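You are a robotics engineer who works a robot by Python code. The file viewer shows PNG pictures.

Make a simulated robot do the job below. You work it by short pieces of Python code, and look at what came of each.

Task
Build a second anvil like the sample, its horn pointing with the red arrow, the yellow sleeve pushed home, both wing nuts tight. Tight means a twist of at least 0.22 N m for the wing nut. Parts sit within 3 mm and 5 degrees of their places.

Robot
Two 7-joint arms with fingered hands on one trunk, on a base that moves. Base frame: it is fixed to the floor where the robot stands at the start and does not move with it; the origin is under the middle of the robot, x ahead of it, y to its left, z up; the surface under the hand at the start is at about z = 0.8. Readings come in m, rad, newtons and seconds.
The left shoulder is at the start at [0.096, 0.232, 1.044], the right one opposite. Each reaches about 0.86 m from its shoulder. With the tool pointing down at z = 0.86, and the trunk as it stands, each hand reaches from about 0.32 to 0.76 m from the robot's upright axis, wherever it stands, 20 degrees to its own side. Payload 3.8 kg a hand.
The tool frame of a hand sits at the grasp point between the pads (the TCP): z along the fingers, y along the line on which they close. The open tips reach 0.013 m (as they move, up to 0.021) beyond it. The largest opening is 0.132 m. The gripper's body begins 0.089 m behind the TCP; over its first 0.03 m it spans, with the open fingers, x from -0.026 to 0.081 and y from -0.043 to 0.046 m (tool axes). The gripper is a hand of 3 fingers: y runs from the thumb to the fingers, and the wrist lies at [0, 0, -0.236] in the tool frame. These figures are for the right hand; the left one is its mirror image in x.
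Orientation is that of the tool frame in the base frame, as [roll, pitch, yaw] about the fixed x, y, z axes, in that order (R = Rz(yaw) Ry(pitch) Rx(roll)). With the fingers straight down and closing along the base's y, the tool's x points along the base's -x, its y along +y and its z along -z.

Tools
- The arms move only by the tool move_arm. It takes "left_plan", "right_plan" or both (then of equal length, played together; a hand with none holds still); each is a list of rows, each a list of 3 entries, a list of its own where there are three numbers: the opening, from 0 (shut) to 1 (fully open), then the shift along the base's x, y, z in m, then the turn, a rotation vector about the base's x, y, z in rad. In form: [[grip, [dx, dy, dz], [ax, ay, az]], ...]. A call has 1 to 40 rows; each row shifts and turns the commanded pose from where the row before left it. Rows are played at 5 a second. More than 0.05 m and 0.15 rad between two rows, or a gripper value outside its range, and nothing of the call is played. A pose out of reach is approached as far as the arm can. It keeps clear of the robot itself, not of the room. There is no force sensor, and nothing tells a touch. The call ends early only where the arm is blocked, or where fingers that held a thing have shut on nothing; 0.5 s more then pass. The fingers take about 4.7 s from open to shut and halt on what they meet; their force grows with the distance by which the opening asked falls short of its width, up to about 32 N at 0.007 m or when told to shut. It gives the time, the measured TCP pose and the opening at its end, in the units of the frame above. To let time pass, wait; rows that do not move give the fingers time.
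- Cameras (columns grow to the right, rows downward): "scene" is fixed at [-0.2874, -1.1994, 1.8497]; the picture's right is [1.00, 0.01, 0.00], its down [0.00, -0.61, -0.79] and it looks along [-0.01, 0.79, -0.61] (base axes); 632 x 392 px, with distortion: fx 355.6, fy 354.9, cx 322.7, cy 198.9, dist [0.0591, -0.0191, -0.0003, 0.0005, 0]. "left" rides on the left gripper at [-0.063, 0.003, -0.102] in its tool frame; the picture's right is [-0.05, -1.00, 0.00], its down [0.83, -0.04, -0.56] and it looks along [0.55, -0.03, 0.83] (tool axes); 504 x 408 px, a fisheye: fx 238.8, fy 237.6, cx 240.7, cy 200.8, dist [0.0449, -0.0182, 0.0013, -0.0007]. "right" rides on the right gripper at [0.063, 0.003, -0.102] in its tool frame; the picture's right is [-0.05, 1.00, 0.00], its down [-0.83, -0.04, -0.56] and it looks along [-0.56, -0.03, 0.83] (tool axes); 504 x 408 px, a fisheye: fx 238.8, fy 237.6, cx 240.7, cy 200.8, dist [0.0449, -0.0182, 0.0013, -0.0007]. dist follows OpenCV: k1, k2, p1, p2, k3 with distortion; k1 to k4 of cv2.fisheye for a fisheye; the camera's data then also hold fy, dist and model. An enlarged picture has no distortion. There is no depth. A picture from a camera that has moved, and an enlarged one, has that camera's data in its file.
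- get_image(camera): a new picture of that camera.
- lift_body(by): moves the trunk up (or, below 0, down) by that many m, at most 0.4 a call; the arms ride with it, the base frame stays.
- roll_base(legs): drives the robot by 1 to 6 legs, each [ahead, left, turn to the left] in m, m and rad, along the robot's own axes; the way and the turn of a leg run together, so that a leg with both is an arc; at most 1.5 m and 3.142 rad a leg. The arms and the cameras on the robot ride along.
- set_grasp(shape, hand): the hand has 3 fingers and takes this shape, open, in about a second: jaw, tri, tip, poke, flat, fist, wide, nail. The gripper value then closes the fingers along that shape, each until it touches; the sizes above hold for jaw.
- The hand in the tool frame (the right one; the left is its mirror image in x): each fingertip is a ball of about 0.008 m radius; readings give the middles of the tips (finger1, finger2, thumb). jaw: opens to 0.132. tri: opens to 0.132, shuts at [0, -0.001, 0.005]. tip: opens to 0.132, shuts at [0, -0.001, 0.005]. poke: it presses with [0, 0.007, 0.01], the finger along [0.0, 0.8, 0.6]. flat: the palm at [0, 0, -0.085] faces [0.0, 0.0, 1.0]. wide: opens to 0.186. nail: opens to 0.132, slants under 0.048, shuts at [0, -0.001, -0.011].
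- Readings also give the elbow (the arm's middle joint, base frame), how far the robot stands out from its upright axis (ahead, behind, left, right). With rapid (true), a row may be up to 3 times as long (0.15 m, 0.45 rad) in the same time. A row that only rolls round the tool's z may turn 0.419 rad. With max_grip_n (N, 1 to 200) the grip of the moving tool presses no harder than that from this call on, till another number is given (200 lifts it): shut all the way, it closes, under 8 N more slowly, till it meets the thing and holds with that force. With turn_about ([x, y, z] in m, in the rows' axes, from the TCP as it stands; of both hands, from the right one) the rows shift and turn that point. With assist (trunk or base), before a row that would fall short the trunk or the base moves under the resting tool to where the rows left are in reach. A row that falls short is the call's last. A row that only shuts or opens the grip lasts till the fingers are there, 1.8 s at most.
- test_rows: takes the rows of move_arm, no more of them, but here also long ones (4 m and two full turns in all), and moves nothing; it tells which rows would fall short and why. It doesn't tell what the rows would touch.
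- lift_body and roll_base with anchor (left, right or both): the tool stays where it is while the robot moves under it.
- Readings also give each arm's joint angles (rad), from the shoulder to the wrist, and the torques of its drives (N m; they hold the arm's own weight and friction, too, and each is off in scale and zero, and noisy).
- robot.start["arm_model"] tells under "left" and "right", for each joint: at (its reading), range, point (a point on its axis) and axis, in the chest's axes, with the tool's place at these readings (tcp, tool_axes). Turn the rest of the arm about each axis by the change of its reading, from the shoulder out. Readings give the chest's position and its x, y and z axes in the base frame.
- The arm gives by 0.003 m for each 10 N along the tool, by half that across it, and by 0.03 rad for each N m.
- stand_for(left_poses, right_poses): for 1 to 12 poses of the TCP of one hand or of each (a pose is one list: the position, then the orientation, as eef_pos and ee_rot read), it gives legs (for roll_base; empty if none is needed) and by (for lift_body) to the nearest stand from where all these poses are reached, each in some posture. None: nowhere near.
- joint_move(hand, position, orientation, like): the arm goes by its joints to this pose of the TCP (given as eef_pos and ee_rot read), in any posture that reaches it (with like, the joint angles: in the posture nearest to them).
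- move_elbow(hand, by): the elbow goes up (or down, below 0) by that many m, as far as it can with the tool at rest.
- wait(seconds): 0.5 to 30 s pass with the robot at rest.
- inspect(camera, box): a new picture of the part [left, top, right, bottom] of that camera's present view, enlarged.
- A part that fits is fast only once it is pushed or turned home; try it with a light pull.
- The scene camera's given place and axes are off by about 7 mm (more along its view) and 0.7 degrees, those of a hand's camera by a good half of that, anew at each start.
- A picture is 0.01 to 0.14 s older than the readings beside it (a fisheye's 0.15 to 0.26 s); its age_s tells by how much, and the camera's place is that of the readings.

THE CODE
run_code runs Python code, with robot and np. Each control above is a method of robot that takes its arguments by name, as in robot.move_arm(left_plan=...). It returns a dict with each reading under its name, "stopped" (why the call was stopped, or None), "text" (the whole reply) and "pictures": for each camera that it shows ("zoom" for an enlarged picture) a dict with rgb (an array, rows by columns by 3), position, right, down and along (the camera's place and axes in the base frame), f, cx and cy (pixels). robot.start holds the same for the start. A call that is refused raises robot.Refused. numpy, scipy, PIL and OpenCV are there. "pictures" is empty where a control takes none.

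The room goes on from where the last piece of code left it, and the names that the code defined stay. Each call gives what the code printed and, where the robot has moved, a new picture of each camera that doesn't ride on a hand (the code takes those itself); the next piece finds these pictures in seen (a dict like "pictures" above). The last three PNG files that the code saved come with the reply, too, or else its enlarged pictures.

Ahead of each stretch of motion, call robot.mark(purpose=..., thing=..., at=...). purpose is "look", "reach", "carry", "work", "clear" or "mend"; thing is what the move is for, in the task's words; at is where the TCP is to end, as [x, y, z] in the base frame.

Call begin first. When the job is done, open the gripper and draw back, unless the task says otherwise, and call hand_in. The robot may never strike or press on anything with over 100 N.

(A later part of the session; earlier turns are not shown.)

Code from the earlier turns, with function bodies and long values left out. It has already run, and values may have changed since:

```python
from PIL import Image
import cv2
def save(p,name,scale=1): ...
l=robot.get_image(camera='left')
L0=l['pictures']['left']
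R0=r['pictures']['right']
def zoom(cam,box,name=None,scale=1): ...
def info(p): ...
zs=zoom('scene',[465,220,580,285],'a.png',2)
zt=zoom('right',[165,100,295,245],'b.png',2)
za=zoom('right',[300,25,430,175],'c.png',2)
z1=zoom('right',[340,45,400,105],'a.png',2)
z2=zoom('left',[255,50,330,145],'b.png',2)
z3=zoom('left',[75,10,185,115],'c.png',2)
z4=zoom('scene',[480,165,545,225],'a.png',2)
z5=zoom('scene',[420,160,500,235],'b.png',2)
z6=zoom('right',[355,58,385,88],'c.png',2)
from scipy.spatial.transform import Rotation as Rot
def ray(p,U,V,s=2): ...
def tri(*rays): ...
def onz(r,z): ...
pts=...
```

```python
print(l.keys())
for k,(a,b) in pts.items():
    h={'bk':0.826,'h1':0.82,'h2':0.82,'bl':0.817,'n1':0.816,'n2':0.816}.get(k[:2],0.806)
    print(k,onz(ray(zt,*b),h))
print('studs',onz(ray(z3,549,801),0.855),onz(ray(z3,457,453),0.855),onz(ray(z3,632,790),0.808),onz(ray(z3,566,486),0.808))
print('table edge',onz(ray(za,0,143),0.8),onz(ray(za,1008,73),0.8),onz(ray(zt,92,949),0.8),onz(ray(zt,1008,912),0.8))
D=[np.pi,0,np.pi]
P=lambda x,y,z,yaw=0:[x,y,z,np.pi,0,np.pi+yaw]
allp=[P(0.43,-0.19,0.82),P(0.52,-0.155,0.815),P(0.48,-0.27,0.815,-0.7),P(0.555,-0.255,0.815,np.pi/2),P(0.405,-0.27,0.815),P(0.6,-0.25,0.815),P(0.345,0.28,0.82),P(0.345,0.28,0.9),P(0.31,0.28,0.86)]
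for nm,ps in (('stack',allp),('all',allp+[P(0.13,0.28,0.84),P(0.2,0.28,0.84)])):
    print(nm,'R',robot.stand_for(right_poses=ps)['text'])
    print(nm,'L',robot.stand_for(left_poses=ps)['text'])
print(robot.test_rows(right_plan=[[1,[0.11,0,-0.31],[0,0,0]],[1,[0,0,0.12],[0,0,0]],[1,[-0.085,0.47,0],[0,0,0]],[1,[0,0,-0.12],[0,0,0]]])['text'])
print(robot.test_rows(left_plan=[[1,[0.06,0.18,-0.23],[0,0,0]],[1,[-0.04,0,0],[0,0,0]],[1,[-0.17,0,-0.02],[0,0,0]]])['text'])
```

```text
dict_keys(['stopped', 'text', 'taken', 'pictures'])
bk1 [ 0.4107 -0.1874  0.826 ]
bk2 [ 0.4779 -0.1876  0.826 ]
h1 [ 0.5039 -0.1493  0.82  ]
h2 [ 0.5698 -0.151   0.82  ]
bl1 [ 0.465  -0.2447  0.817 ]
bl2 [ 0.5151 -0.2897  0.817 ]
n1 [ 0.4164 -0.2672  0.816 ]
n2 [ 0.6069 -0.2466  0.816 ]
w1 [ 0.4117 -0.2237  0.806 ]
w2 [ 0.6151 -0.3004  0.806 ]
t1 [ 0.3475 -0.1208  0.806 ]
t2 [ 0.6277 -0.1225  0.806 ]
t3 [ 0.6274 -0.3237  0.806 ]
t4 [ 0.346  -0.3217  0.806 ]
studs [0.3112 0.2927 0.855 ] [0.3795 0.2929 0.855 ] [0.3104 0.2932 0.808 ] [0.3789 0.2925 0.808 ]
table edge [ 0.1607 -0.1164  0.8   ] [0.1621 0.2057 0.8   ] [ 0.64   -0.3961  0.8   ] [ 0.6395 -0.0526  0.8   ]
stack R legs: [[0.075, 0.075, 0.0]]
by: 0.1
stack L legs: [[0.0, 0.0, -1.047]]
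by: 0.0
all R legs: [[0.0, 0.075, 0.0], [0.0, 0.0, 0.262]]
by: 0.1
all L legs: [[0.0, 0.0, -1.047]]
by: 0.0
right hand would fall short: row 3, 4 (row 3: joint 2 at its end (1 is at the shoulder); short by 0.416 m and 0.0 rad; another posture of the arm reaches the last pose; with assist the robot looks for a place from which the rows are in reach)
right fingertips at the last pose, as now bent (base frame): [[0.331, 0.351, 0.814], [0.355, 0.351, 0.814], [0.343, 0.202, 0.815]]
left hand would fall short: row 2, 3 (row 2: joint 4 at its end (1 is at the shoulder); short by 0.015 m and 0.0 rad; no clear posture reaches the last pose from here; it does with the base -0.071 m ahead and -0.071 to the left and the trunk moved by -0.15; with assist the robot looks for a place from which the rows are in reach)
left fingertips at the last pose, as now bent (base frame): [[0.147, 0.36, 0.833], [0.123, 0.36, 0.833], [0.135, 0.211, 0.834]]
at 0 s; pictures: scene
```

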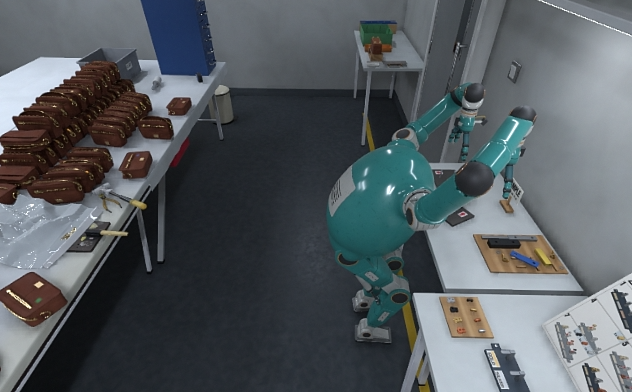

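```python
from scipy.optimize import least_squares
AM=robot.start['arm_model']
CH0=np.array(robot.start['chest position']);CA0=np.array(robot.start['chest axes']).T
def fk(h,q):
    m=AM[h];Rr=np.eye(3);t=np.zeros(3);P_=[];A_=[]
    for i in range(7):
        p=np.array(m['point'][i]);a=np.array(m['axis'][i]);a/=np.linalg.norm(a)
        P_.append(Rr@p+t);A_.append(Rr@a)
        Ri=Rot.from_rotvec(a*(q[i]-m['at'][i])).as_matrix()
        t=Rr@(p-Ri@p)+t;Rr=Rr@Ri
    return Rr@np.array(m['tcp'])+t,Rr@np.array(m['tool_axes']).T,np.array(P_),np.array(A_)
def Rz(a): return Rot.from_rotvec([0,0,a]).as_matrix()
RD=np.diag([-1.,1,-1])
def ik(h,pos,Rm,q0,ez=None,ch=CH0,ca=CA0):
    lo,hi=np.array(AM[h]['range']).T
    def f(q):
        p,Rr,P_,_=fk(h,q)
        e=list(ca@p+ch-pos)+list(0.3*Rot.from_matrix(ca@Rr@Rm.T).as_rotvec())
        if ez is not None: e.append(0.05*((ca@P_[3]+ch)[2]-ez))
        return np.r_[e,1e-4*(q-q0)]
    s=least_squares(f,np.clip(q0,lo+1e-3,hi-1e-3),bounds=(lo,hi))
    p,Rr,P_,_=fk(h,s.x)
    return s.x,np.linalg.norm(s.fun[:6]),ca@P_[3]+ch
def rel(st,p):
    v=Rz(-st[2])@(np.array(p[:3])-[st[0],st[1],0]);return [*v,p[3]-st[2]]
key={'block':(0.444,-0.187,0.82,np.pi/2),'horn':(0.5,-0.15,0.82,0),'strap':(0.49,-0.267,0.82,-0.73),'sleeve':(0.56,-0.245,0.82,np.pi/2),'n1':(0.416,-0.267,0.82,np.pi/2),'n2':(0.607,-0.247,0.82,np.pi/2),
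'tb':(0.345,0.293,0.82,np.pi/2),'tbhi':(0.345,0.293,0.93,np.pi/2),'th':(0.305,0.293,0.84,0),'ts0':(0.11,0.293,0.84,np.pi),'ts1':(0.2,0.293,0.84,np.pi)}
for st in [(-0.15,0.08,0.61),(-0.12,0.05,0.5),(-0.14,0.0,0.6)]:
    print(st,robot.stand_for(right_poses=[P(*rel(st,p)) for p in key.values()])['text'])
    for ez in (1.0,1.1):
      for k,p in key.items():
        v=rel(st,p)
        q,e,el=ik('right',np.array(v[:3]),Rz(v[3])@RD,np.array([1.3,1.0,0,1.3,0,1.5,0.]),ez)
        print(ez,k,np.round(v,2),q.round(2),round(e,4),el.round(2))
S0=robot.start['pictures']['scene'];print(info(S0))
zw=zoom('scene',[370,60,470,180],'a.png',2)
zb=zoom('left',[100,30,130,56],'b.png',2)
zc=zoom('left',[220,0,300,80],'c.png',2)
```

```text
(-0.15, 0.08, 0.61) legs: [[0.0, -0.075, 0.0]]
by: 0.0
1.0 block [ 0.33 -0.56  0.82  0.96] [ 2.92  2.46 -2.23  1.9  -1.69  1.77  0.67] 0.0 [ 0.04 -0.55  1.  ]
1.0 horn [ 0.4  -0.56  0.82 -0.61] [1.96 0.43 1.67 1.74 1.66 1.77 0.45] 0.0 [ 0.42 -0.27  1.  ]
1.0 strap [ 0.33 -0.65  0.82 -1.34] [1.87 0.73 1.71 1.6  1.69 1.77 1.01] 0.0 [ 0.39 -0.36  1.  ]
1.0 sleeve [ 0.4  -0.67  0.82  0.96] [ 2.97  2.09 -2.56  1.25 -1.45  1.49  0.29] 0.0003 [ 0.12 -0.55  1.08]
1.0 n1 [ 0.27 -0.61  0.82  0.96] [ 2.56  2.57 -1.98  1.88 -1.61  1.67  0.45] 0.0002 [-0.02 -0.53  1.03]
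1.0 n2 [ 0.43 -0.7   0.82  0.96] [ 0.76  1.52  0.14  0.94 -1.85  1.79  0.16] 0.0 [ 0.18 -0.55  1.  ]
1.0 tb [ 0.53 -0.11  0.82  0.96] [ 1.79  0.91 -0.98  1.72 -1.66  1.77  1.79] 0.0 [ 0.39 -0.37  1.  ]
1.0 tbhi [ 0.53 -0.11  0.93  0.96] [ 1.93  0.87 -0.81  1.64 -1.56  2.01  1.8 ] 0.0001 [ 0.4  -0.35  1.04]
1.0 th [ 0.49 -0.09  0.84 -0.61] [ 1.8   0.87 -0.94  1.82 -1.63  1.84 -2.78] 0.0 [ 0.4  -0.36  1.  ]
1.0 ts0 [0.34 0.03 0.84 2.53] [ 1.92  0.55 -1.04  2.12 -1.56  1.83  1.01] 0.0 [ 0.42 -0.25  1.  ]
1.0 ts1 [ 0.41 -0.03  0.84  2.53] [ 1.86  0.74 -0.99  2.03 -1.58  1.83  0.71] 0.0 [ 0.41 -0.32  1.  ]
1.1 block [ 0.33 -0.56  0.82  0.96] [ 2.21  2.3  -1.86  1.93 -1.42  1.41  0.66] 0.0 [ 0.04 -0.55  1.1 ]
1.1 horn [ 0.4  -0.56  0.82 -0.61] [2.28 0.51 1.93 1.73 1.4  1.41 0.47] 0.0 [ 0.41 -0.27  1.1 ]
1.1 strap [ 0.33 -0.65  0.82 -1.34] [2.22 0.81 1.92 1.59 1.37 1.4  1.03] 0.0 [ 0.39 -0.36  1.1 ]
1.1 sleeve [ 0.4  -0.67  0.82  0.96] [ 2.52  2.03 -2.25  1.28 -1.31  1.4   0.28] 0.0 [ 0.13 -0.55  1.1 ]
1.1 n1 [ 0.27 -0.61  0.82  0.96] [ 2.14  2.48 -1.84  1.89 -1.41  1.41  0.44] 0.0 [-0.02 -0.53  1.1 ]
1.1 n2 [ 0.43 -0.7   0.82  0.96] [ 1.86  1.83 -1.71  0.98 -1.13  1.38  0.12] 0.0 [ 0.19 -0.54  1.1 ]
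1.1 tb [ 0.53 -0.11  0.82  0.96] [ 2.17  1.01 -1.54  1.73 -1.39  1.41  1.78] 0.0 [ 0.39 -0.37  1.1 ]
1.1 tbhi [ 0.53 -0.11  0.93  0.96] [ 2.14  0.99 -1.16  1.64 -1.38  1.78  1.78] 0.0 [ 0.39 -0.36  1.1 ]
1.1 th [ 0.49 -0.09  0.84 -0.61] [ 2.17  1.   -1.45  1.83 -1.39  1.47 -2.8 ] 0.0 [ 0.39 -0.36  1.1 ]
1.1 ts0 [0.34 0.03 0.84 2.53] [ 2.23  0.67 -1.36  2.13 -1.41  1.48  0.98] 0.0 [ 0.41 -0.26  1.1 ]
1.1 ts1 [ 0.41 -0.03  0.84  2.53] [ 2.19  0.86 -1.4   2.04 -1.4   1.47  0.69] 0.0 [ 0.4  -0.32  1.1 ]
(-0.12, 0.05, 0.5) legs: [[0.0, -0.075, 0.0], [0.0, 0.0, 0.262]]
by: 0.0
1.0 block [ 0.38 -0.48  0.82  1.07] [ 2.97  2.24 -2.41  2.01 -1.58  1.61  0.86] 0.0002 [ 0.09 -0.55  1.05]
1.0 horn [ 0.45 -0.47  0.82 -0.5 ] [2.03 0.17 1.64 1.83 1.65 1.77 0.51] 0.0 [ 0.42 -0.18  1.  ]
1.0 strap [ 0.38 -0.57  0.82 -1.23] [1.95 0.46 1.67 1.76 1.66 1.77 1.02] 0.0 [ 0.42 -0.28  1.  ]
1.0 sleeve [ 0.46 -0.58  0.82  1.07] [ 0.6   1.54  0.17  1.41 -1.68  1.77  0.49] 0.0 [ 0.16 -0.55  1.  ]
1.0 n1 [ 0.32 -0.54  0.82  1.07] [ 2.85  2.5  -2.18  2.03 -1.67  1.77  0.63] 0.0 [ 0.02 -0.54  1.  ]
1.0 n2 [ 0.5  -0.61  0.82  1.07] [ 0.97  1.5  -0.14  1.15 -1.76  1.78  0.36] 0.0 [ 0.21 -0.54  1.  ]
1.0 tb [ 0.52 -0.01  0.82  1.07] [ 1.89  0.64 -1.04  1.56 -1.7   1.77  1.79] 0.0 [ 0.42 -0.28  1.  ]
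1.0 tbhi [ 0.52 -0.01  0.93  1.07] [ 2.02  0.61 -0.85  1.47 -1.64  2.01  1.79] 0.0001 [ 0.42 -0.26  1.04]
1.0 th [ 0.49  0.01  0.84 -0.5 ] [ 1.9   0.61 -0.99  1.65 -1.68  1.84 -2.79] 0.0 [ 0.42 -0.27  1.  ]
1.0 ts0 [0.32 0.1  0.84 2.64] [ 1.99  0.31 -1.08  1.92 -1.62  1.83  0.94] 0.0 [ 0.41 -0.17  1.  ]
1.0 ts1 [0.4  0.06 0.84 2.64] [ 1.94  0.48 -1.04  1.84 -1.63  1.84  0.68] 0.0 [ 0.42 -0.23  1.  ]
1.1 block [ 0.38 -0.48  0.82  1.07] [ 2.37  2.13 -1.96  2.04 -1.44  1.41  0.85] 0.0 [ 0.09 -0.55  1.1 ]
1.1 horn [ 0.45 -0.47  0.82 -0.5 ] [2.34 0.25 1.96 1.83 1.41 1.41 0.53] 0.0 [ 0.41 -0.18  1.1 ]
1.1 strap [ 0.38 -0.57  0.82 -1.23] [2.27 0.54 1.92 1.75 1.4  1.41 1.03] 0.0 [ 0.41 -0.28  1.1 ]
1.1 sleeve [ 0.46 -0.58  0.82  1.07] [ 1.    1.89 -0.67  1.44 -1.27  1.39  0.46] 0.0 [ 0.16 -0.54  1.1 ]
1.1 n1 [ 0.32 -0.54  0.82  1.07] [ 2.19  2.35 -1.83  2.04 -1.43  1.41  0.62] 0.0 [ 0.02 -0.54  1.1 ]
1.1 n2 [ 0.5  -0.61  0.82  1.07] [ 1.92  1.75 -1.64  1.19 -1.24  1.39  0.33] 0.0 [ 0.21 -0.53  1.1 ]
1.1 tb [ 0.52 -0.01  0.82  1.07] [ 2.23  0.74 -1.55  1.56 -1.36  1.4   1.78] 0.0 [ 0.41 -0.28  1.1 ]
1.1 tbhi [ 0.52 -0.01  0.93  1.07] [ 2.2   0.72 -1.17  1.48 -1.41  1.78  1.78] 0.0 [ 0.41 -0.28  1.1 ]
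1.1 th [ 0.49  0.01  0.84 -0.5 ] [ 2.23  0.72 -1.46  1.66 -1.38  1.47 -2.81] 0.0 [ 0.41 -0.28  1.1 ]
1.1 ts0 [0.32 0.1  0.84 2.64] [ 2.29  0.43 -1.37  1.92 -1.41  1.47  0.92] 0.0 [ 0.41 -0.18  1.1 ]
1.1 ts1 [0.4  0.06 0.84 2.64] [ 2.25  0.6  -1.4   1.85 -1.4   1.47  0.66] 0.0 [ 0.42 -0.24  1.1 ]
(-0.14, 0.0, 0.6) legs: [[0.15, 0.0, 0.0]]
by: 0.1
1.0 block [ 0.38 -0.48  0.82  0.97] [ 2.97  2.27 -2.4   2.01 -1.59  1.63  0.94] 0.0001 [ 0.09 -0.55  1.04]
1.0 horn [ 0.44 -0.49  0.82 -0.6 ] [2.02 0.21 1.65 1.82 1.65 1.77 0.59] 0.0 [ 0.42 -0.19  1.  ]
1.0 strap [ 0.37 -0.58  0.82 -1.33] [1.95 0.48 1.68 1.78 1.66 1.77 1.07] 0.0 [ 0.42 -0.29  1.  ]
1.0 sleeve [ 0.44 -0.6   0.82  0.97] [ 2.88  1.96 -2.57  1.44 -1.34  1.37  0.52] 0.0004 [ 0.15 -0.54  1.11]
1.0 n1 [ 0.31 -0.53  0.82  0.97] [ 2.81  2.52 -2.14  2.05 -1.66  1.77  0.72] 0.0 [ 0.01 -0.54  1.  ]
1.0 n2 [ 0.48 -0.63  0.82  0.97] [ 0.85  1.52 -0.03  1.16 -1.76  1.78  0.42] 0.0 [ 0.19 -0.54  1.  ]
1.0 tb [ 0.57 -0.03  0.82  0.97] [ 1.89  0.65 -1.01  1.41 -1.73  1.78  1.73] 0.0 [ 0.42 -0.28  1.  ]
1.0 tbhi [ 0.57 -0.03  0.93  0.97] [ 2.02  0.61 -0.84  1.32 -1.71  2.01  1.72] 0.0001 [ 0.42 -0.26  1.04]
1.0 th [ 0.53 -0.01  0.84 -0.6 ] [ 1.9   0.62 -0.97  1.51 -1.72  1.85 -2.85] 0.0 [ 0.42 -0.27  1.  ]
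1.0 ts0 [0.37 0.1  0.84 2.54] [ 1.97  0.35 -1.06  1.79 -1.65  1.84  0.85] 0.0 [ 0.42 -0.19  1.  ]
1.0 ts1 [0.45 0.05 0.84 2.54] [ 1.93  0.51 -1.02  1.71 -1.67  1.84  0.61] 0.0 [ 0.42 -0.24  1.  ]
1.1 block [ 0.38 -0.48  0.82  0.97] [ 2.34  2.15 -1.93  2.04 -1.44  1.41  0.93] 0.0 [ 0.09 -0.55  1.1 ]
1.1 horn [ 0.44 -0.49  0.82 -0.6 ] [2.33 0.28 1.96 1.81 1.41 1.41 0.6 ] 0.0 [ 0.41 -0.19  1.1 ]
1.1 strap [ 0.37 -0.58  0.82 -1.33] [2.26 0.56 1.92 1.77 1.4  1.41 1.09] 0.0 [ 0.41 -0.28  1.1 ]
1.1 sleeve [ 0.44 -0.6   0.82  0.97] [ 2.87  1.96 -2.57  1.44 -1.34  1.37  0.52] 0.0 [ 0.15 -0.54  1.11]
1.1 n1 [ 0.31 -0.53  0.82  0.97] [ 2.18  2.38 -1.82  2.07 -1.43  1.41  0.72] 0.0 [ 0.01 -0.54  1.1 ]
1.1 n2 [ 0.48 -0.63  0.82  0.97] [ 1.84  1.8  -1.56  1.2  -1.24  1.39  0.39] 0.0 [ 0.19 -0.54  1.1 ]
1.1 tb [ 0.57 -0.03  0.82  0.97] [ 2.23  0.74 -1.59  1.42 -1.33  1.4   1.72] 0.0 [ 0.41 -0.28  1.1 ]
1.1 tbhi [ 0.57 -0.03  0.93  0.97] [ 2.2   0.72 -1.19  1.33 -1.44  1.78  1.72] 0.0 [ 0.41 -0.28  1.1 ]
1.1 th [ 0.53 -0.01  0.84 -0.6 ] [ 2.23  0.74 -1.49  1.52 -1.37  1.47 -2.86] 0.0 [ 0.41 -0.28  1.1 ]
1.1 ts0 [0.37 0.1  0.84 2.54] [ 2.28  0.47 -1.4   1.79 -1.4   1.47  0.84] 0.0 [ 0.41 -0.19  1.1 ]
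1.1 ts1 [0.45 0.05 0.84 2.54] [ 2.24  0.63 -1.43  1.72 -1.39  1.47  0.59] 0.0 [ 0.42 -0.25  1.1 ]
({'position': [-0.2874, -1.1994, 1.8497], 'right': [1.0, 0.007, 0.0], 'down': [0.0043, -0.6122, -0.7907], 'along': [-0.0055, 0.7907, -0.6122], 'f': 355.6, 'cx': 322.7, 'cy': 198.9, 'fy': 354.9, 'dist': [0.0591, -0.0191, -0.0003, 0.0005, 0.0], 'model': 'radial', 'age_s': 0.063}, (392, 632, 3))
at 0 s; pictures: scene, a.png, b.png, c.png
```

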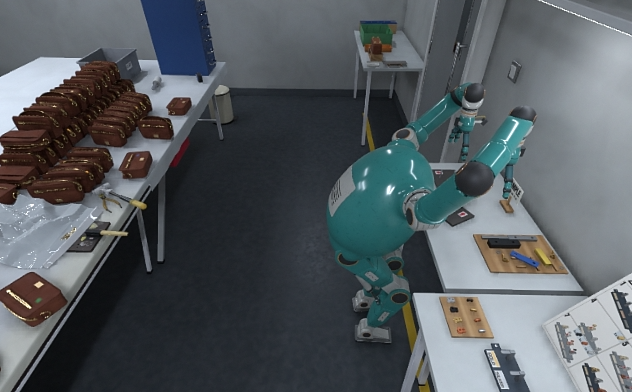

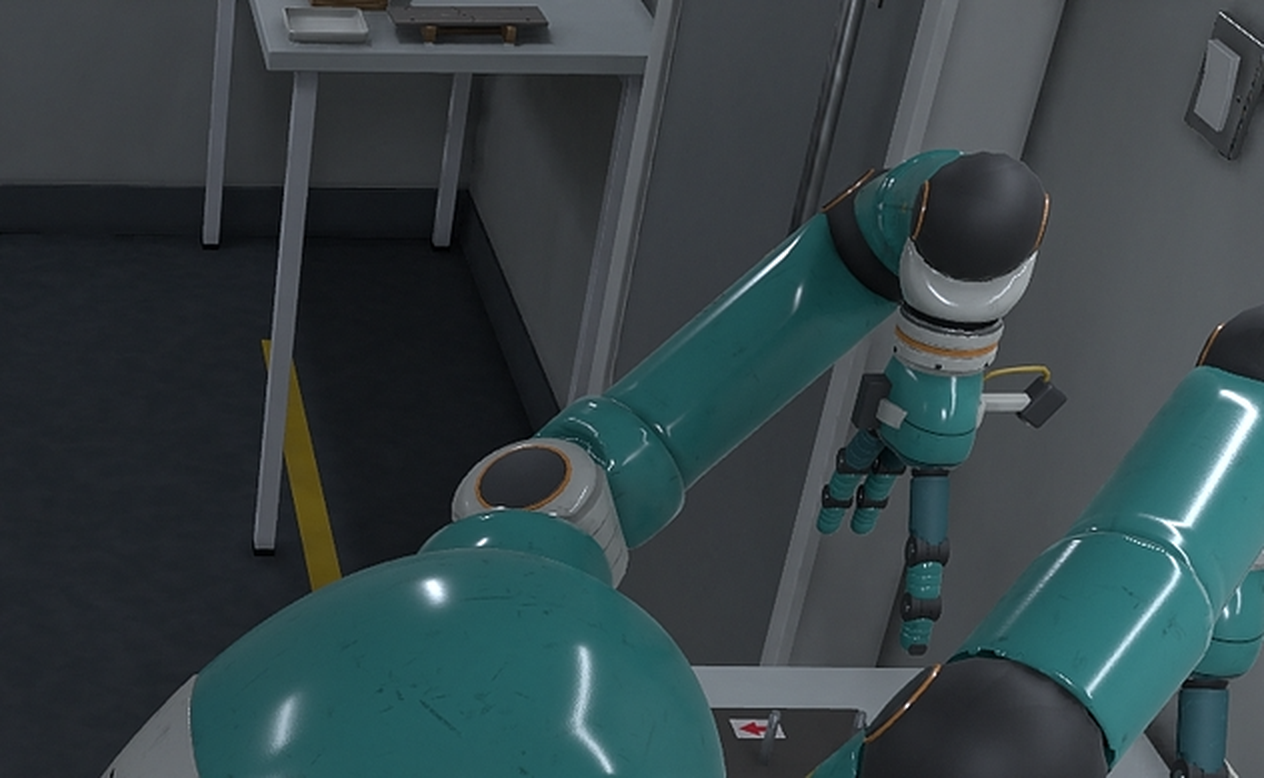

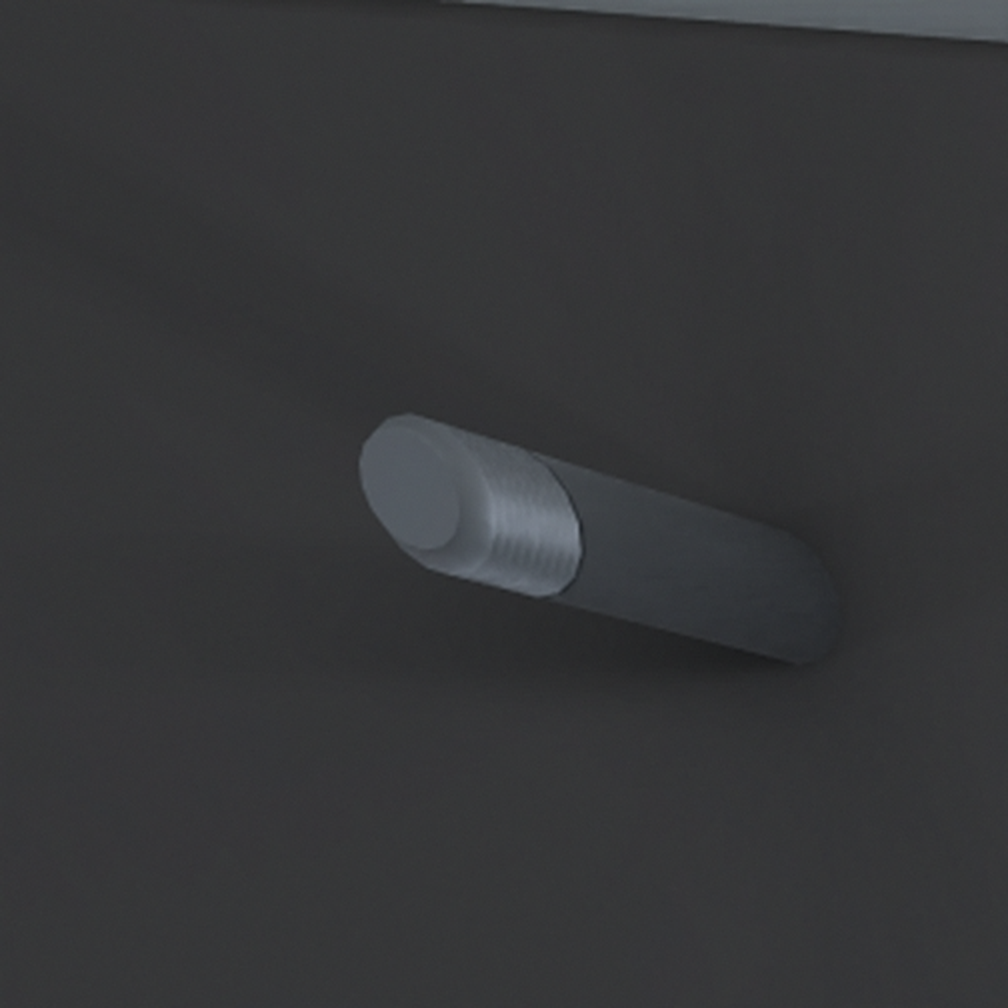

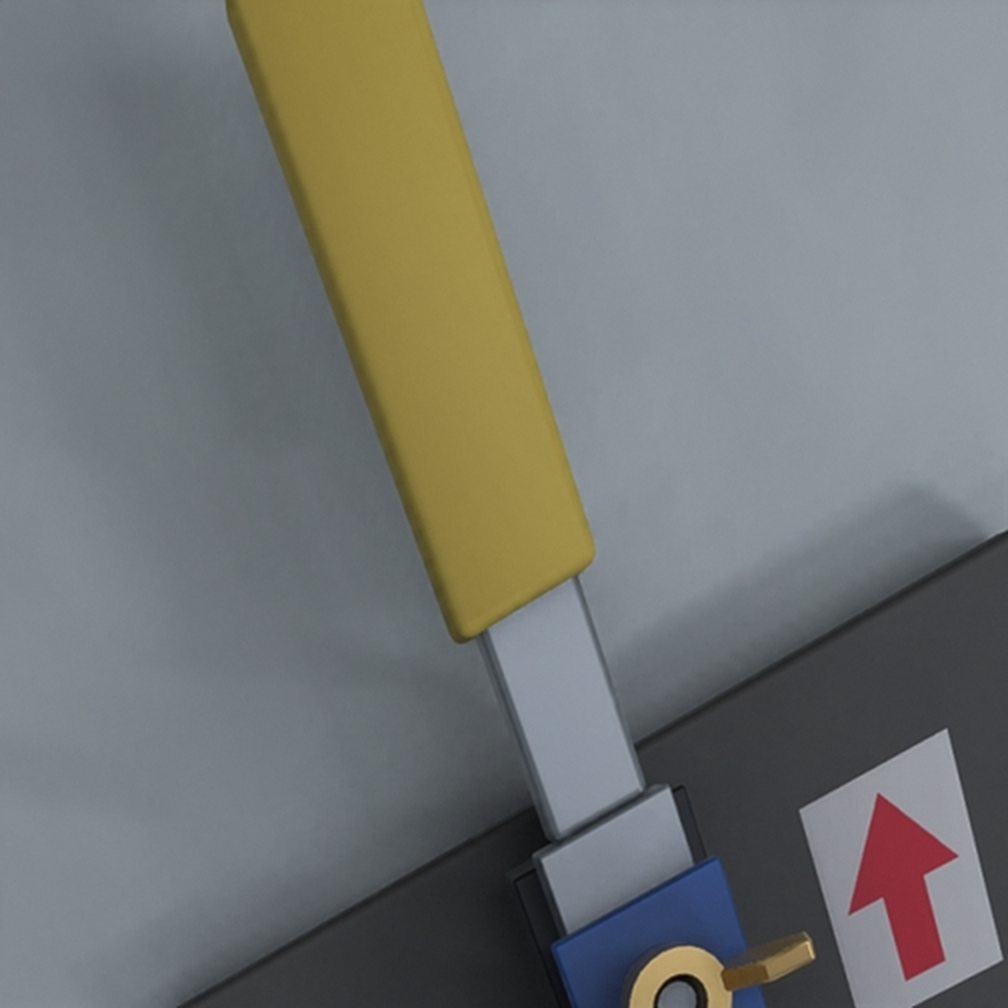

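```python
print('wall',onz(ray(zw,470,275),0),onz(ray(zw,532,425),0))
import time
t=time.time()
ys=np.round(np.arange(-0.75,0.26,0.05),2)
print('    ',' '.join('%5.2f'%y for y in ys))
for x in (0.25,0.3,0.35,0.4,0.45,0.5,0.55,0.6):
    row=[]
    for y in ys:
        try:
            s=robot.stand_for(right_poses=[P(x,y,0.84,1.0)])
            row.append('  ok ' if (s['legs']==[] and s['by']==0) else ('%5.2f'%s['by'] if s['legs']==[] else '  -  '))
        except Exception as e: row.append('  E  ')
    print(x,' '.join(row))
    if time.time()-t>50: break
print(s.keys(),time.time()-t)
```

```text
wall [0.6134 3.2353 0.    ] [0.622  2.5716 0.    ]
     -0.75 -0.70 -0.65 -0.60 -0.55 -0.50 -0.45 -0.40 -0.35 -0.30 -0.25 -0.20 -0.15 -0.10 -0.05  0.00  0.05  0.10  0.15  0.20  0.25
0.25   -     ok    ok    ok    ok    ok    ok    ok  -0.10   -     -     -     -     -    0.10  0.10  0.10  0.10  0.10  0.10   -  
0.3   -     -     ok    ok    ok    ok    ok    ok    ok    ok  -0.10   ok    ok    ok    ok   0.10  0.10   ok   0.10   -     -  
0.35   -     -     ok    ok    ok    ok    ok    ok    ok    ok    ok    ok    ok    ok    ok    ok    ok    ok    ok    -     -  
0.4   -     -     -     ok    ok    ok    ok    ok    ok    ok    ok    ok    ok    ok    ok    ok    ok    ok    -     -     -  
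0.45   -     -     -     -     ok    ok    ok    ok    ok    ok    ok    ok    ok    ok    ok    ok    ok    -     -     -     -  
0.5   -     -     -     -     -     ok    ok    ok    ok    ok    ok    ok    ok    ok    ok    ok    -     -     -     -     -  
0.55   -     -     -     -     -     -     -     ok    ok    ok    ok    ok    ok    ok    -     -     -     -     -     -     -  
dict_keys(['stopped', 'text', 'legs', 'by', 'pictures']) 61.216166734695435
at 0 s; pictures: scene
```

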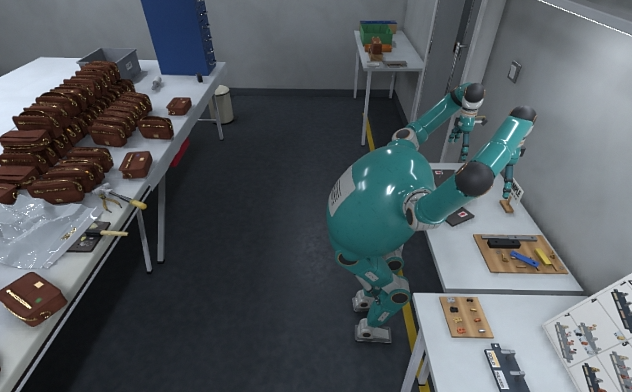

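```python
w=robot.wait(seconds=0.5);print(w['text'])
for c in ('left','right'): print(info(robot.get_image(camera=c)['pictures'][c]))
def proj(p,X):
    X=np.atleast_2d(X)-p['position']
    x=X@p['right'];y=X@p['down'];z=X@p['along']
    if p.get('model')=='fisheye':
        r=np.hypot(x,y);th=np.arctan2(r,z);k=p['dist']
        td=th*(1+k[0]*th**2+k[1]*th**4+k[2]*th**6+k[3]*th**8)
        return np.c_[p['cx']+p['f']*td*x/(r+1e-12),p['cy']+p['fy']*td*y/(r+1e-12)]
    x=x/z;y=y/z
    if p.get('model')=='radial':
        k=p['dist'];r2=x*x+y*y;g=1+k[0]*r2+k[1]*r2*r2;x=x*g;y=y*g
    return np.c_[p['cx']+p['f']*x,p['cy']+p.get('fy',p['f'])*y]
def snap(c): return robot.get_image(camera=c)['pictures'][c]
def zoom_at(c,full,X,rad,name=None,scale=2):
    X=np.array(X,float)
    uv=proj(full,X+rad*np.array([[1,0,0],[-1,0,0],[0,1,0],[0,-1,0],[0,0,1],[0,0,-1]]))
    H,W=full['rgb'].shape[:2]
    b=[int(max(0,np.floor(uv[:,0].min()))),int(max(0,np.floor(uv[:,1].min()))),int(min(W,np.ceil(uv[:,0].max()))),int(min(H,np.ceil(uv[:,1].max())))]
    if b[2]-b[0]<8 or b[3]-b[1]<8: return None
    return zoom(c,b,name,scale)
def ortho(p,c,half,res,e1=(0,-1,0),e2=(-1,0,0)):
    # top view: picture right = e1, down = e2
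    if np.isscalar(half): half=(half,half)
    n=int(round(2*half[0]/res));m=int(round(2*half[1]/res))
    a,b=np.meshgrid((np.arange(n)-n/2)*res,(np.arange(m)-m/2)*res)
    X=np.array(c)+a.reshape(-1,1)*np.array(e1)+b.reshape(-1,1)*np.array(e2)
    uv=proj(p,X).astype(np.float32).reshape(m,n,2)
    return cv2.remap(p['rgb'],uv[...,0],uv[...,1],cv2.INTER_CUBIC)
t=time.time()
def tiles(c,full,centers,rad):
    out=[]
    for X in centers:
        try:
            z=zoom_at(c,full,X,rad)
            if z is not None: out.append(z)
        except robot.Refused as e: print('ref',e)
    return out
TC=[(0.412,-0.205,0.815),(0.416,-0.267,0.815),(0.48,-0.17,0.82),(0.57,-0.15,0.82),(0.49,-0.267,0.817),(0.607,-0.27,0.81),(0.555,-0.255,0.82),(0.35,-0.125,0.806),(0.35,-0.32,0.806),(0.34,0.0,0.808),(0.264,0.015,0.863),(0.323,0.048,0.863),(0.311,0.293,0.84),(0.379,0.293,0.84)]
V={}
V['R0']=(R0,tiles('right',R0,TC,0.045))
V['L0']=(L0,tiles('left',L0,TC[:3]+TC[7:]+[(0.315,0.345,0.808)],0.045))
print(time.time()-t)
zoom_at('right',R0,(0.555,-0.255,0.815),0.06,'a.png')
zoom_at('scene',S0,(0.555,-0.255,0.835),0.06,'b.png')
Image.fromarray(ortho(zt,(0.487,-0.22,0.82),(0.12,0.15),0.0003)).save('c.png')
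```

```text
clock: 0.5
left_eef_pos: [0.2871, 0.1064, 1.0882]
left_ee_rot: [-3.141, 0.001, -3.142]
left_width: 0.1318
left_shape: jaw
left_fingertips: [[-0.0128, 0.0739, 0.0052], [0.0116, 0.0733, 0.0057], [0.0002, -0.0751, 0.0037]]
left_joint angles: [2.499, 1.086, -0.853, 2.098, -0.735, 1.916, 0.274]
left_joint torques: [9.46, 1.78, 4.24, -4.46, 0.04, 0.11, -0.01]
left_elbow: [0.3427, 0.3724, 1.2034]
right_eef_pos: [0.318, -0.1929, 1.1294]
right_ee_rot: [-3.141, 0.0, -3.141]
right_width: 0.1319
right_shape: jaw
right_fingertips: [[0.0116, 0.0735, 0.0061], [-0.0115, 0.0738, 0.0054], [-0.0005, -0.0746, 0.0039]]
right_joint angles: [0.56, 2.56, 0.709, 1.829, -0.463, 1.737, 2.461]
right_joint torques: [4.34, 6.03, 4.34, -3.46, 0.02, -0.07, -0.01]
right_elbow: [0.1271, -0.4078, 1.2929]
trunk travel left (down, up): [-0.331, 0.151]
robot x, y, heading: [-0.0008, 0.0001, 0.002]
stands out: [0.415, 0.282, 0.446, 0.487]
chest position: [0.0506, 0.0001, 1.0311]
chest axes: [[0.8614, 0.0, -0.5079], [0.0, 1.0, 0.0], [0.5079, 0.0, 0.8614]]
({'position': [0.3463, 0.1101, 1.1911], 'right': [0.0512, -0.9987, 0.0029], 'down': [-0.83, -0.0409, 0.5563], 'along': [-0.5555, -0.0308, -0.831], 'f': 238.8, 'cx': 240.7, 'cy': 200.8, 'fy': 237.6, 'dist': [0.0449, -0.0182, 0.0013, -0.0007], 'model': 'fisheye', 'age_s': 0.221}, (408, 504, 3))
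({'position': [0.2538, -0.1897, 1.2322], 'right': [0.0534, 0.9985, -0.0011], 'down': [0.8307, -0.0438, 0.555], 'along': [0.5542, -0.0306, -0.8318], 'f': 238.8, 'cx': 240.7, 'cy': 200.8, 'fy': 237.6, 'dist': [0.0449, -0.0182, 0.0013, -0.0007], 'model': 'fisheye', 'age_s': 0.242}, (408, 504, 3))
20.135631561279297
at 1 s; pictures: scene, a.png, b.png, c.png
```

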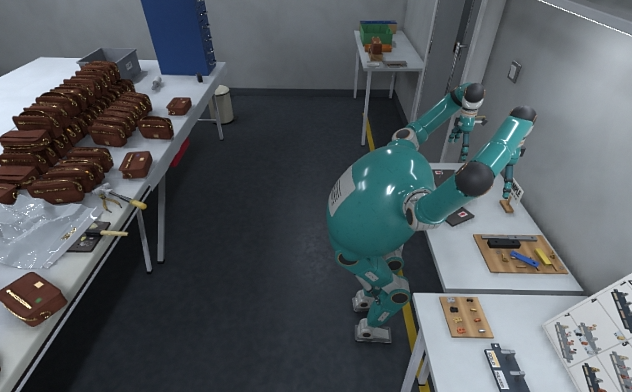

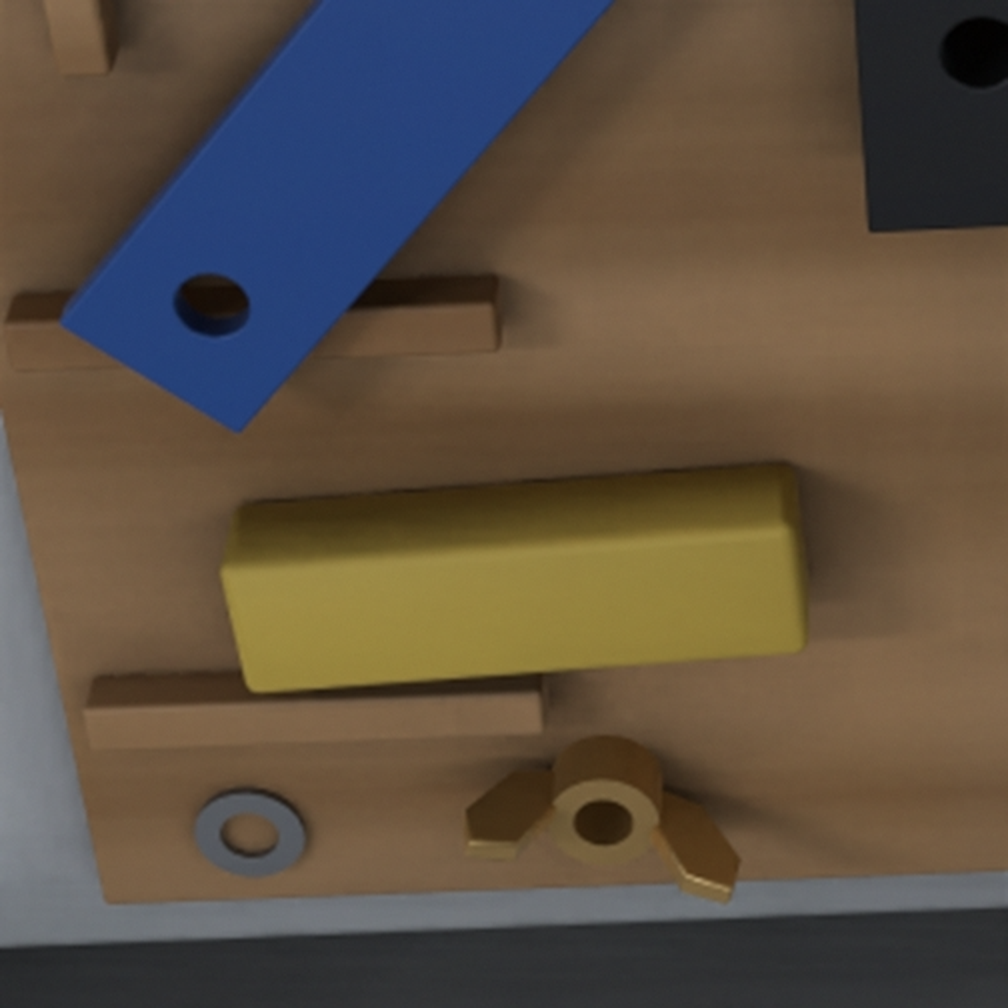

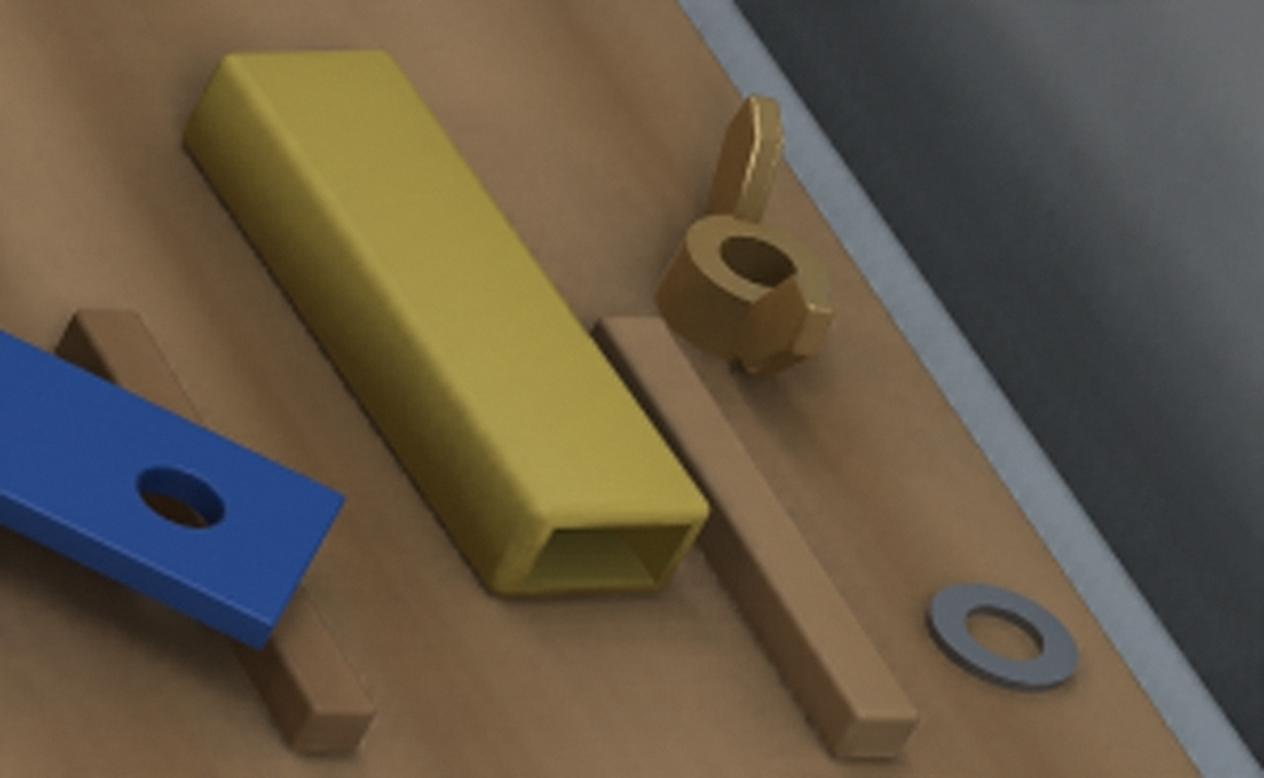

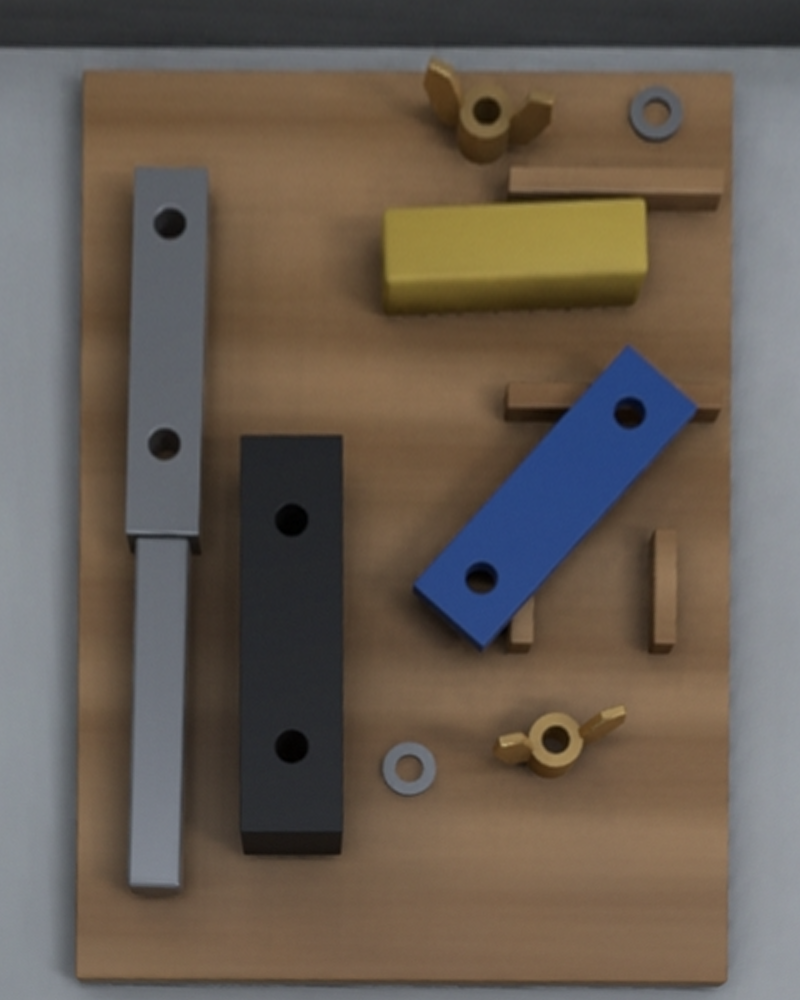

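```python
robot.mark(purpose='reach',thing='black block of the anvil',at=[0.444,-0.187,0.822])
st=robot.lift_body(by=0.1);print(st['text'])
def toolR(s,h): return Rot.from_euler('xyz',s[h+'_ee_rot']).as_matrix()
def camR(p): return np.array([p['right'],p['down'],p['along']]).T
def mount(s,h,p): 
    Rt=toolR(s,h);return Rt.T@(p['position']-np.array(s[h+'_eef_pos'])),Rt.T@camR(p)
L1=snap('left');R1=snap('right')
print(mount(robot.start,'left',L0));print(mount(st,'left',L1));print(mount(robot.start,'right',R0));print(mount(st,'right',R1))
save(R1,'a.png',2)
```

```text
clock: 2.3
left_eef_pos: [0.2872, 0.1057, 1.1874]
left_ee_rot: [-3.138, -0.004, -3.138]
left_width: 0.1318
left_shape: jaw
left_fingertips: [[-0.0128, 0.0739, 0.0052], [0.0116, 0.0733, 0.0057], [0.0002, -0.0751, 0.0037]]
left_joint angles: [2.138, 0.974, -0.709, 2.047, -0.843, 2.009, 0.265]
left_joint torques: [10.76, 2.6, 4.85, -3.9, 0.13, 0.2, 0.03]
left_elbow: [0.3288, 0.3641, 1.2787]
right_eef_pos: [0.3183, -0.1941, 1.2285]
right_ee_rot: [-3.14, 0.0, 3.14]
right_width: 0.1319
right_shape: jaw
right_fingertips: [[0.0116, 0.0735, 0.0061], [-0.0115, 0.0738, 0.0054], [-0.0005, -0.0746, 0.0039]]
right_joint angles: [0.188, 2.56, 0.82, 1.772, -0.517, 1.703, 2.419]
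right_joint torques: [5.53, 4.44, 5.25, -3.69, 0.11, 0.06, 0.04]
right_elbow: [0.1147, -0.3995, 1.4026]
trunk travel left (down, up): [-0.431, 0.051]
robot x, y, heading: [-0.0007, 0.0001, 0.002]
stands out: [0.407, 0.28, 0.437, 0.48]
chest position: [0.0215, -0.0004, 1.1348]
chest axes: [[0.9451, 0.0, -0.3268], [0.0, 1.0, 0.0], [0.3268, 0.0, 0.9451]]
(array([-0.0593,  0.0037, -0.1028]), array([[-0.052 ,  0.8295,  0.5562],
       [-0.9987, -0.0419, -0.0308],
       [-0.0024, -0.557 ,  0.8306]]))
(array([-0.0622,  0.0038, -0.1022]), array([[-0.0527,  0.8312,  0.5535],
       [-0.9986, -0.0441, -0.029 ],
       [ 0.0004, -0.5543,  0.8323]]))
(array([ 0.0642,  0.0033, -0.1028]), array([[-0.0539, -0.8306, -0.5543],
       [ 0.9985, -0.0444, -0.0305],
       [ 0.0006, -0.5551,  0.8318]]))
(array([ 0.0625,  0.0039, -0.1011]), array([[-0.0521, -0.8297, -0.5558],
       [ 0.9987, -0.0438, -0.0284],
       [-0.0007, -0.5566,  0.8308]]))
at 2 s; pictures: scene, a.png
```

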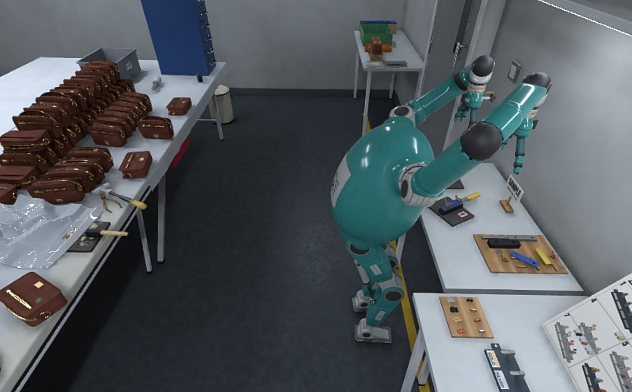

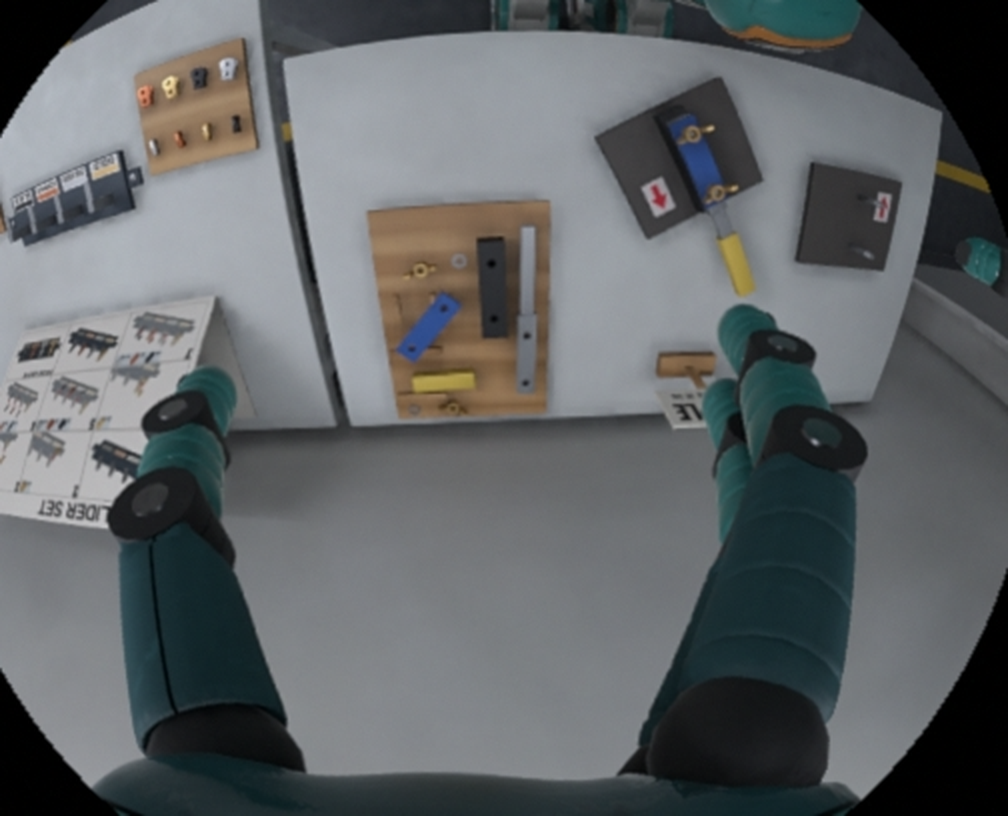

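```python
V['R1']=(R1,tiles('right',R1,[(0.412,-0.23,0.815),(0.52,-0.17,0.82),(0.58,-0.27,0.81),(0.33,0.03,0.83),(0.34,0.3,0.83)],0.07))
zs2=zoom('scene',[428,186,486,228],'a.png',2)
zsl=zoom_at('right',R1,(0.39,0.085,0.84),0.075,'b.png')
CH1=np.array(st['chest position']);CA1=np.array(st['chest axes']).T
print('shoulder',CA1@np.array(AM['right']['point'][1])+CH1)
key={'block':(0.444,-0.187,0.82,np.pi),'blockhi':(0.444,-0.187,0.92,np.pi),'horn':(0.5,-0.15,0.82,np.pi),'strap':(0.49,-0.267,0.82,np.pi-0.73),'sleeve':(0.56,-0.245,0.82,np.pi/2),'n1':(0.416,-0.267,0.82,1.8),'n2':(0.607,-0.247,0.82,1.25),
'tb':(0.38,0.293,0.82,np.pi),'tbhi':(0.345,0.293,0.92,np.pi),'ts0':(0.12,0.293,0.84,np.pi),'ts1':(0.2,0.293,0.84,np.pi)}
for sd in [(-0.04,0.05,0.45),(-0.02,0.07,0.4),(-0.05,0.04,0.55)]:
    print(sd,robot.stand_for(right_poses=[P(*rel(sd,p)) for p in key.values()])['text'])
    for ez in (1.04,):
      for k,p in key.items():
        v=rel(sd,p)
        q,e,el=ik('right',np.array(v[:3]),Rz(v[3])@RD,np.array([1.0,1.1,-0.4,1.6,-1.6,1.6,0.]),ez,CH1,CA1)
        print(ez,k,np.round(v,2),q.round(2),round(e,4),el.round(2))
```

```text
shoulder [ 0.0516 -0.2424  1.1276]
(-0.04, 0.05, 0.45) legs: [[0.075, 0.0, 0.0]]
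by: 0.0
1.04 block [ 0.33 -0.42  0.82  2.69] [ 0.12  1.31  0.15  2.14 -1.84  1.65 -0.57] 0.0 [ 0.06 -0.55  1.04]
1.04 blockhi [ 0.33 -0.42  0.92  2.69] [ 0.26  1.28  0.39  2.18 -1.66  1.98 -0.53] 0.0 [ 0.09 -0.55  1.04]
1.04 horn [ 0.4  -0.41  0.82  2.69] [ 0.46  1.31 -0.14  1.96 -1.83  1.65 -0.58] 0.0 [ 0.13 -0.54  1.04]
1.04 strap [ 0.34 -0.52  0.82  1.96] [ 2.36  1.99 -2.57  1.91 -1.51  1.01 -0.14] 0.0004 [ 0.09 -0.55  1.21]
1.04 sleeve [ 0.41 -0.53  0.82  1.12] [ 0.38  1.31  0.03  1.64 -1.85  1.65  0.62] 0.0 [ 0.11 -0.55  1.04]
1.04 n1 [ 0.27 -0.48  0.82  1.35] [ 2.51  2.36 -2.57  2.17 -1.78  1.29  0.55] 0.0009 [-0.01 -0.55  1.15]
1.04 n2 [ 0.45 -0.55  0.82  0.8 ] [ 0.59  1.28 -0.11  1.42 -1.88  1.66  0.82] 0.0 [ 0.15 -0.54  1.04]
1.04 tb [0.48 0.04 0.82 2.69] [ 1.54  0.4  -1.09  1.43 -1.92  1.66  0.17] 0.0 [ 0.37 -0.24  1.04]
1.04 tbhi [0.45 0.05 0.92 2.69] [ 1.55  0.3  -0.8   1.56 -1.97  2.01  0.26] 0.0 [ 0.37 -0.21  1.04]
1.04 ts0 [0.25 0.15 0.84 2.69] [ 1.64  0.06 -1.26  1.8  -1.87  1.72  0.9 ] 0.0 [ 0.35 -0.13  1.04]
1.04 ts1 [0.32 0.11 0.84 2.69] [ 1.6   0.22 -1.2   1.77 -1.88  1.72  0.7 ] 0.0 [ 0.37 -0.18  1.04]
(-0.02, 0.07, 0.4) legs: []
by: 0.0
1.04 block [ 0.33 -0.42  0.82  2.74] [ 0.11  1.3   0.15  2.17 -1.84  1.65 -0.6 ] 0.0 [ 0.06 -0.55  1.04]
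1.04 blockhi [ 0.33 -0.42  0.92  2.74] [ 0.25  1.28  0.39  2.21 -1.65  1.98 -0.55] 0.0 [ 0.09 -0.55  1.04]
1.04 horn [ 0.39 -0.41  0.82  2.74] [ 0.46  1.31 -0.15  1.99 -1.83  1.65 -0.59] 0.0 [ 0.13 -0.54  1.04]
1.04 strap [ 0.34 -0.51  0.82  2.01] [ 2.36  1.99 -2.57  1.94 -1.52  1.01 -0.16] 0.0004 [ 0.09 -0.55  1.21]
1.04 sleeve [ 0.41 -0.52  0.82  1.17] [ 0.38  1.31  0.02  1.67 -1.84  1.65  0.6 ] 0.0 [ 0.11 -0.55  1.04]
1.04 n1 [ 0.27 -0.48  0.82  1.4 ] [ 2.51  2.37 -2.57  2.19 -1.79  1.3   0.51] 0.0009 [-0.01 -0.55  1.14]
1.04 n2 [ 0.45 -0.54  0.82  0.85] [ 0.6   1.28 -0.12  1.45 -1.87  1.66  0.82] 0.0 [ 0.16 -0.54  1.04]
1.04 tb [0.46 0.05 0.82 2.74] [ 1.55  0.39 -1.13  1.52 -1.9   1.66  0.22] 0.0 [ 0.37 -0.24  1.04]
1.04 tbhi [0.42 0.06 0.92 2.74] [ 1.55  0.29 -0.83  1.64 -1.93  2.01  0.32] 0.0 [ 0.37 -0.21  1.04]
1.04 ts0 [0.22 0.15 0.84 2.74] [ 1.65  0.02 -1.29  1.85 -1.87  1.72  0.96] 0.0 [ 0.35 -0.11  1.04]
1.04 ts1 [0.29 0.12 0.84 2.74] [ 1.61  0.18 -1.24  1.83 -1.87  1.72  0.76] 0.0 [ 0.37 -0.17  1.04]
(-0.05, 0.04, 0.55) legs: [[0.075, 0.0, 0.0]]
by: 0.0
1.04 block [ 0.3  -0.45  0.82  2.59] [-0.08  1.26  0.34  2.16 -1.84  1.65 -0.58] 0.0 [ 0.02 -0.55  1.04]
1.04 blockhi [ 0.3  -0.45  0.92  2.59] [ 0.05  1.26  0.59  2.2  -1.66  1.98 -0.53] 0.0 [ 0.05 -0.55  1.04]
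1.04 horn [ 0.37 -0.45  0.82  2.59] [ 0.25  1.31  0.07  1.98 -1.83  1.65 -0.58] 0.0 [ 0.09 -0.55  1.04]
1.04 strap [ 0.3  -0.54  0.82  1.86] [ 2.47  2.24 -2.57  1.93 -1.63  1.18 -0.15] 0.0008 [ 0.02 -0.55  1.17]
1.04 sleeve [ 0.37 -0.56  0.82  1.02] [ 0.16  1.3   0.24  1.66 -1.85  1.65  0.62] 0.0 [ 0.07 -0.55  1.04]
1.04 n1 [ 0.24 -0.51  0.82  1.25] [ 2.49  2.57 -2.48  2.18 -1.83  1.41  0.5 ] 0.0002 [-0.06 -0.53  1.11]
1.04 n2 [ 0.41 -0.59  0.82  0.7 ] [ 0.38  1.3   0.09  1.44 -1.87  1.66  0.83] 0.0 [ 0.11 -0.55  1.04]
1.04 tb [ 0.5  -0.01  0.82  2.59] [ 1.51  0.51 -1.07  1.49 -1.9   1.66  0.2 ] 0.0 [ 0.37 -0.28  1.04]
1.04 tbhi [0.47 0.01 0.92 2.59] [ 1.52  0.41 -0.77  1.61 -1.94  2.01  0.3 ] 0.0 [ 0.37 -0.25  1.04]
1.04 ts0 [0.28 0.13 0.84 2.59] [ 1.62  0.15 -1.25  1.83 -1.87  1.72  0.94] 0.0 [ 0.36 -0.16  1.04]
1.04 ts1 [0.35 0.09 0.84 2.59] [ 1.58  0.31 -1.18  1.8  -1.87  1.72  0.74] 0.0 [ 0.37 -0.21  1.04]
at 2 s; pictures: scene, a.png, b.png
```

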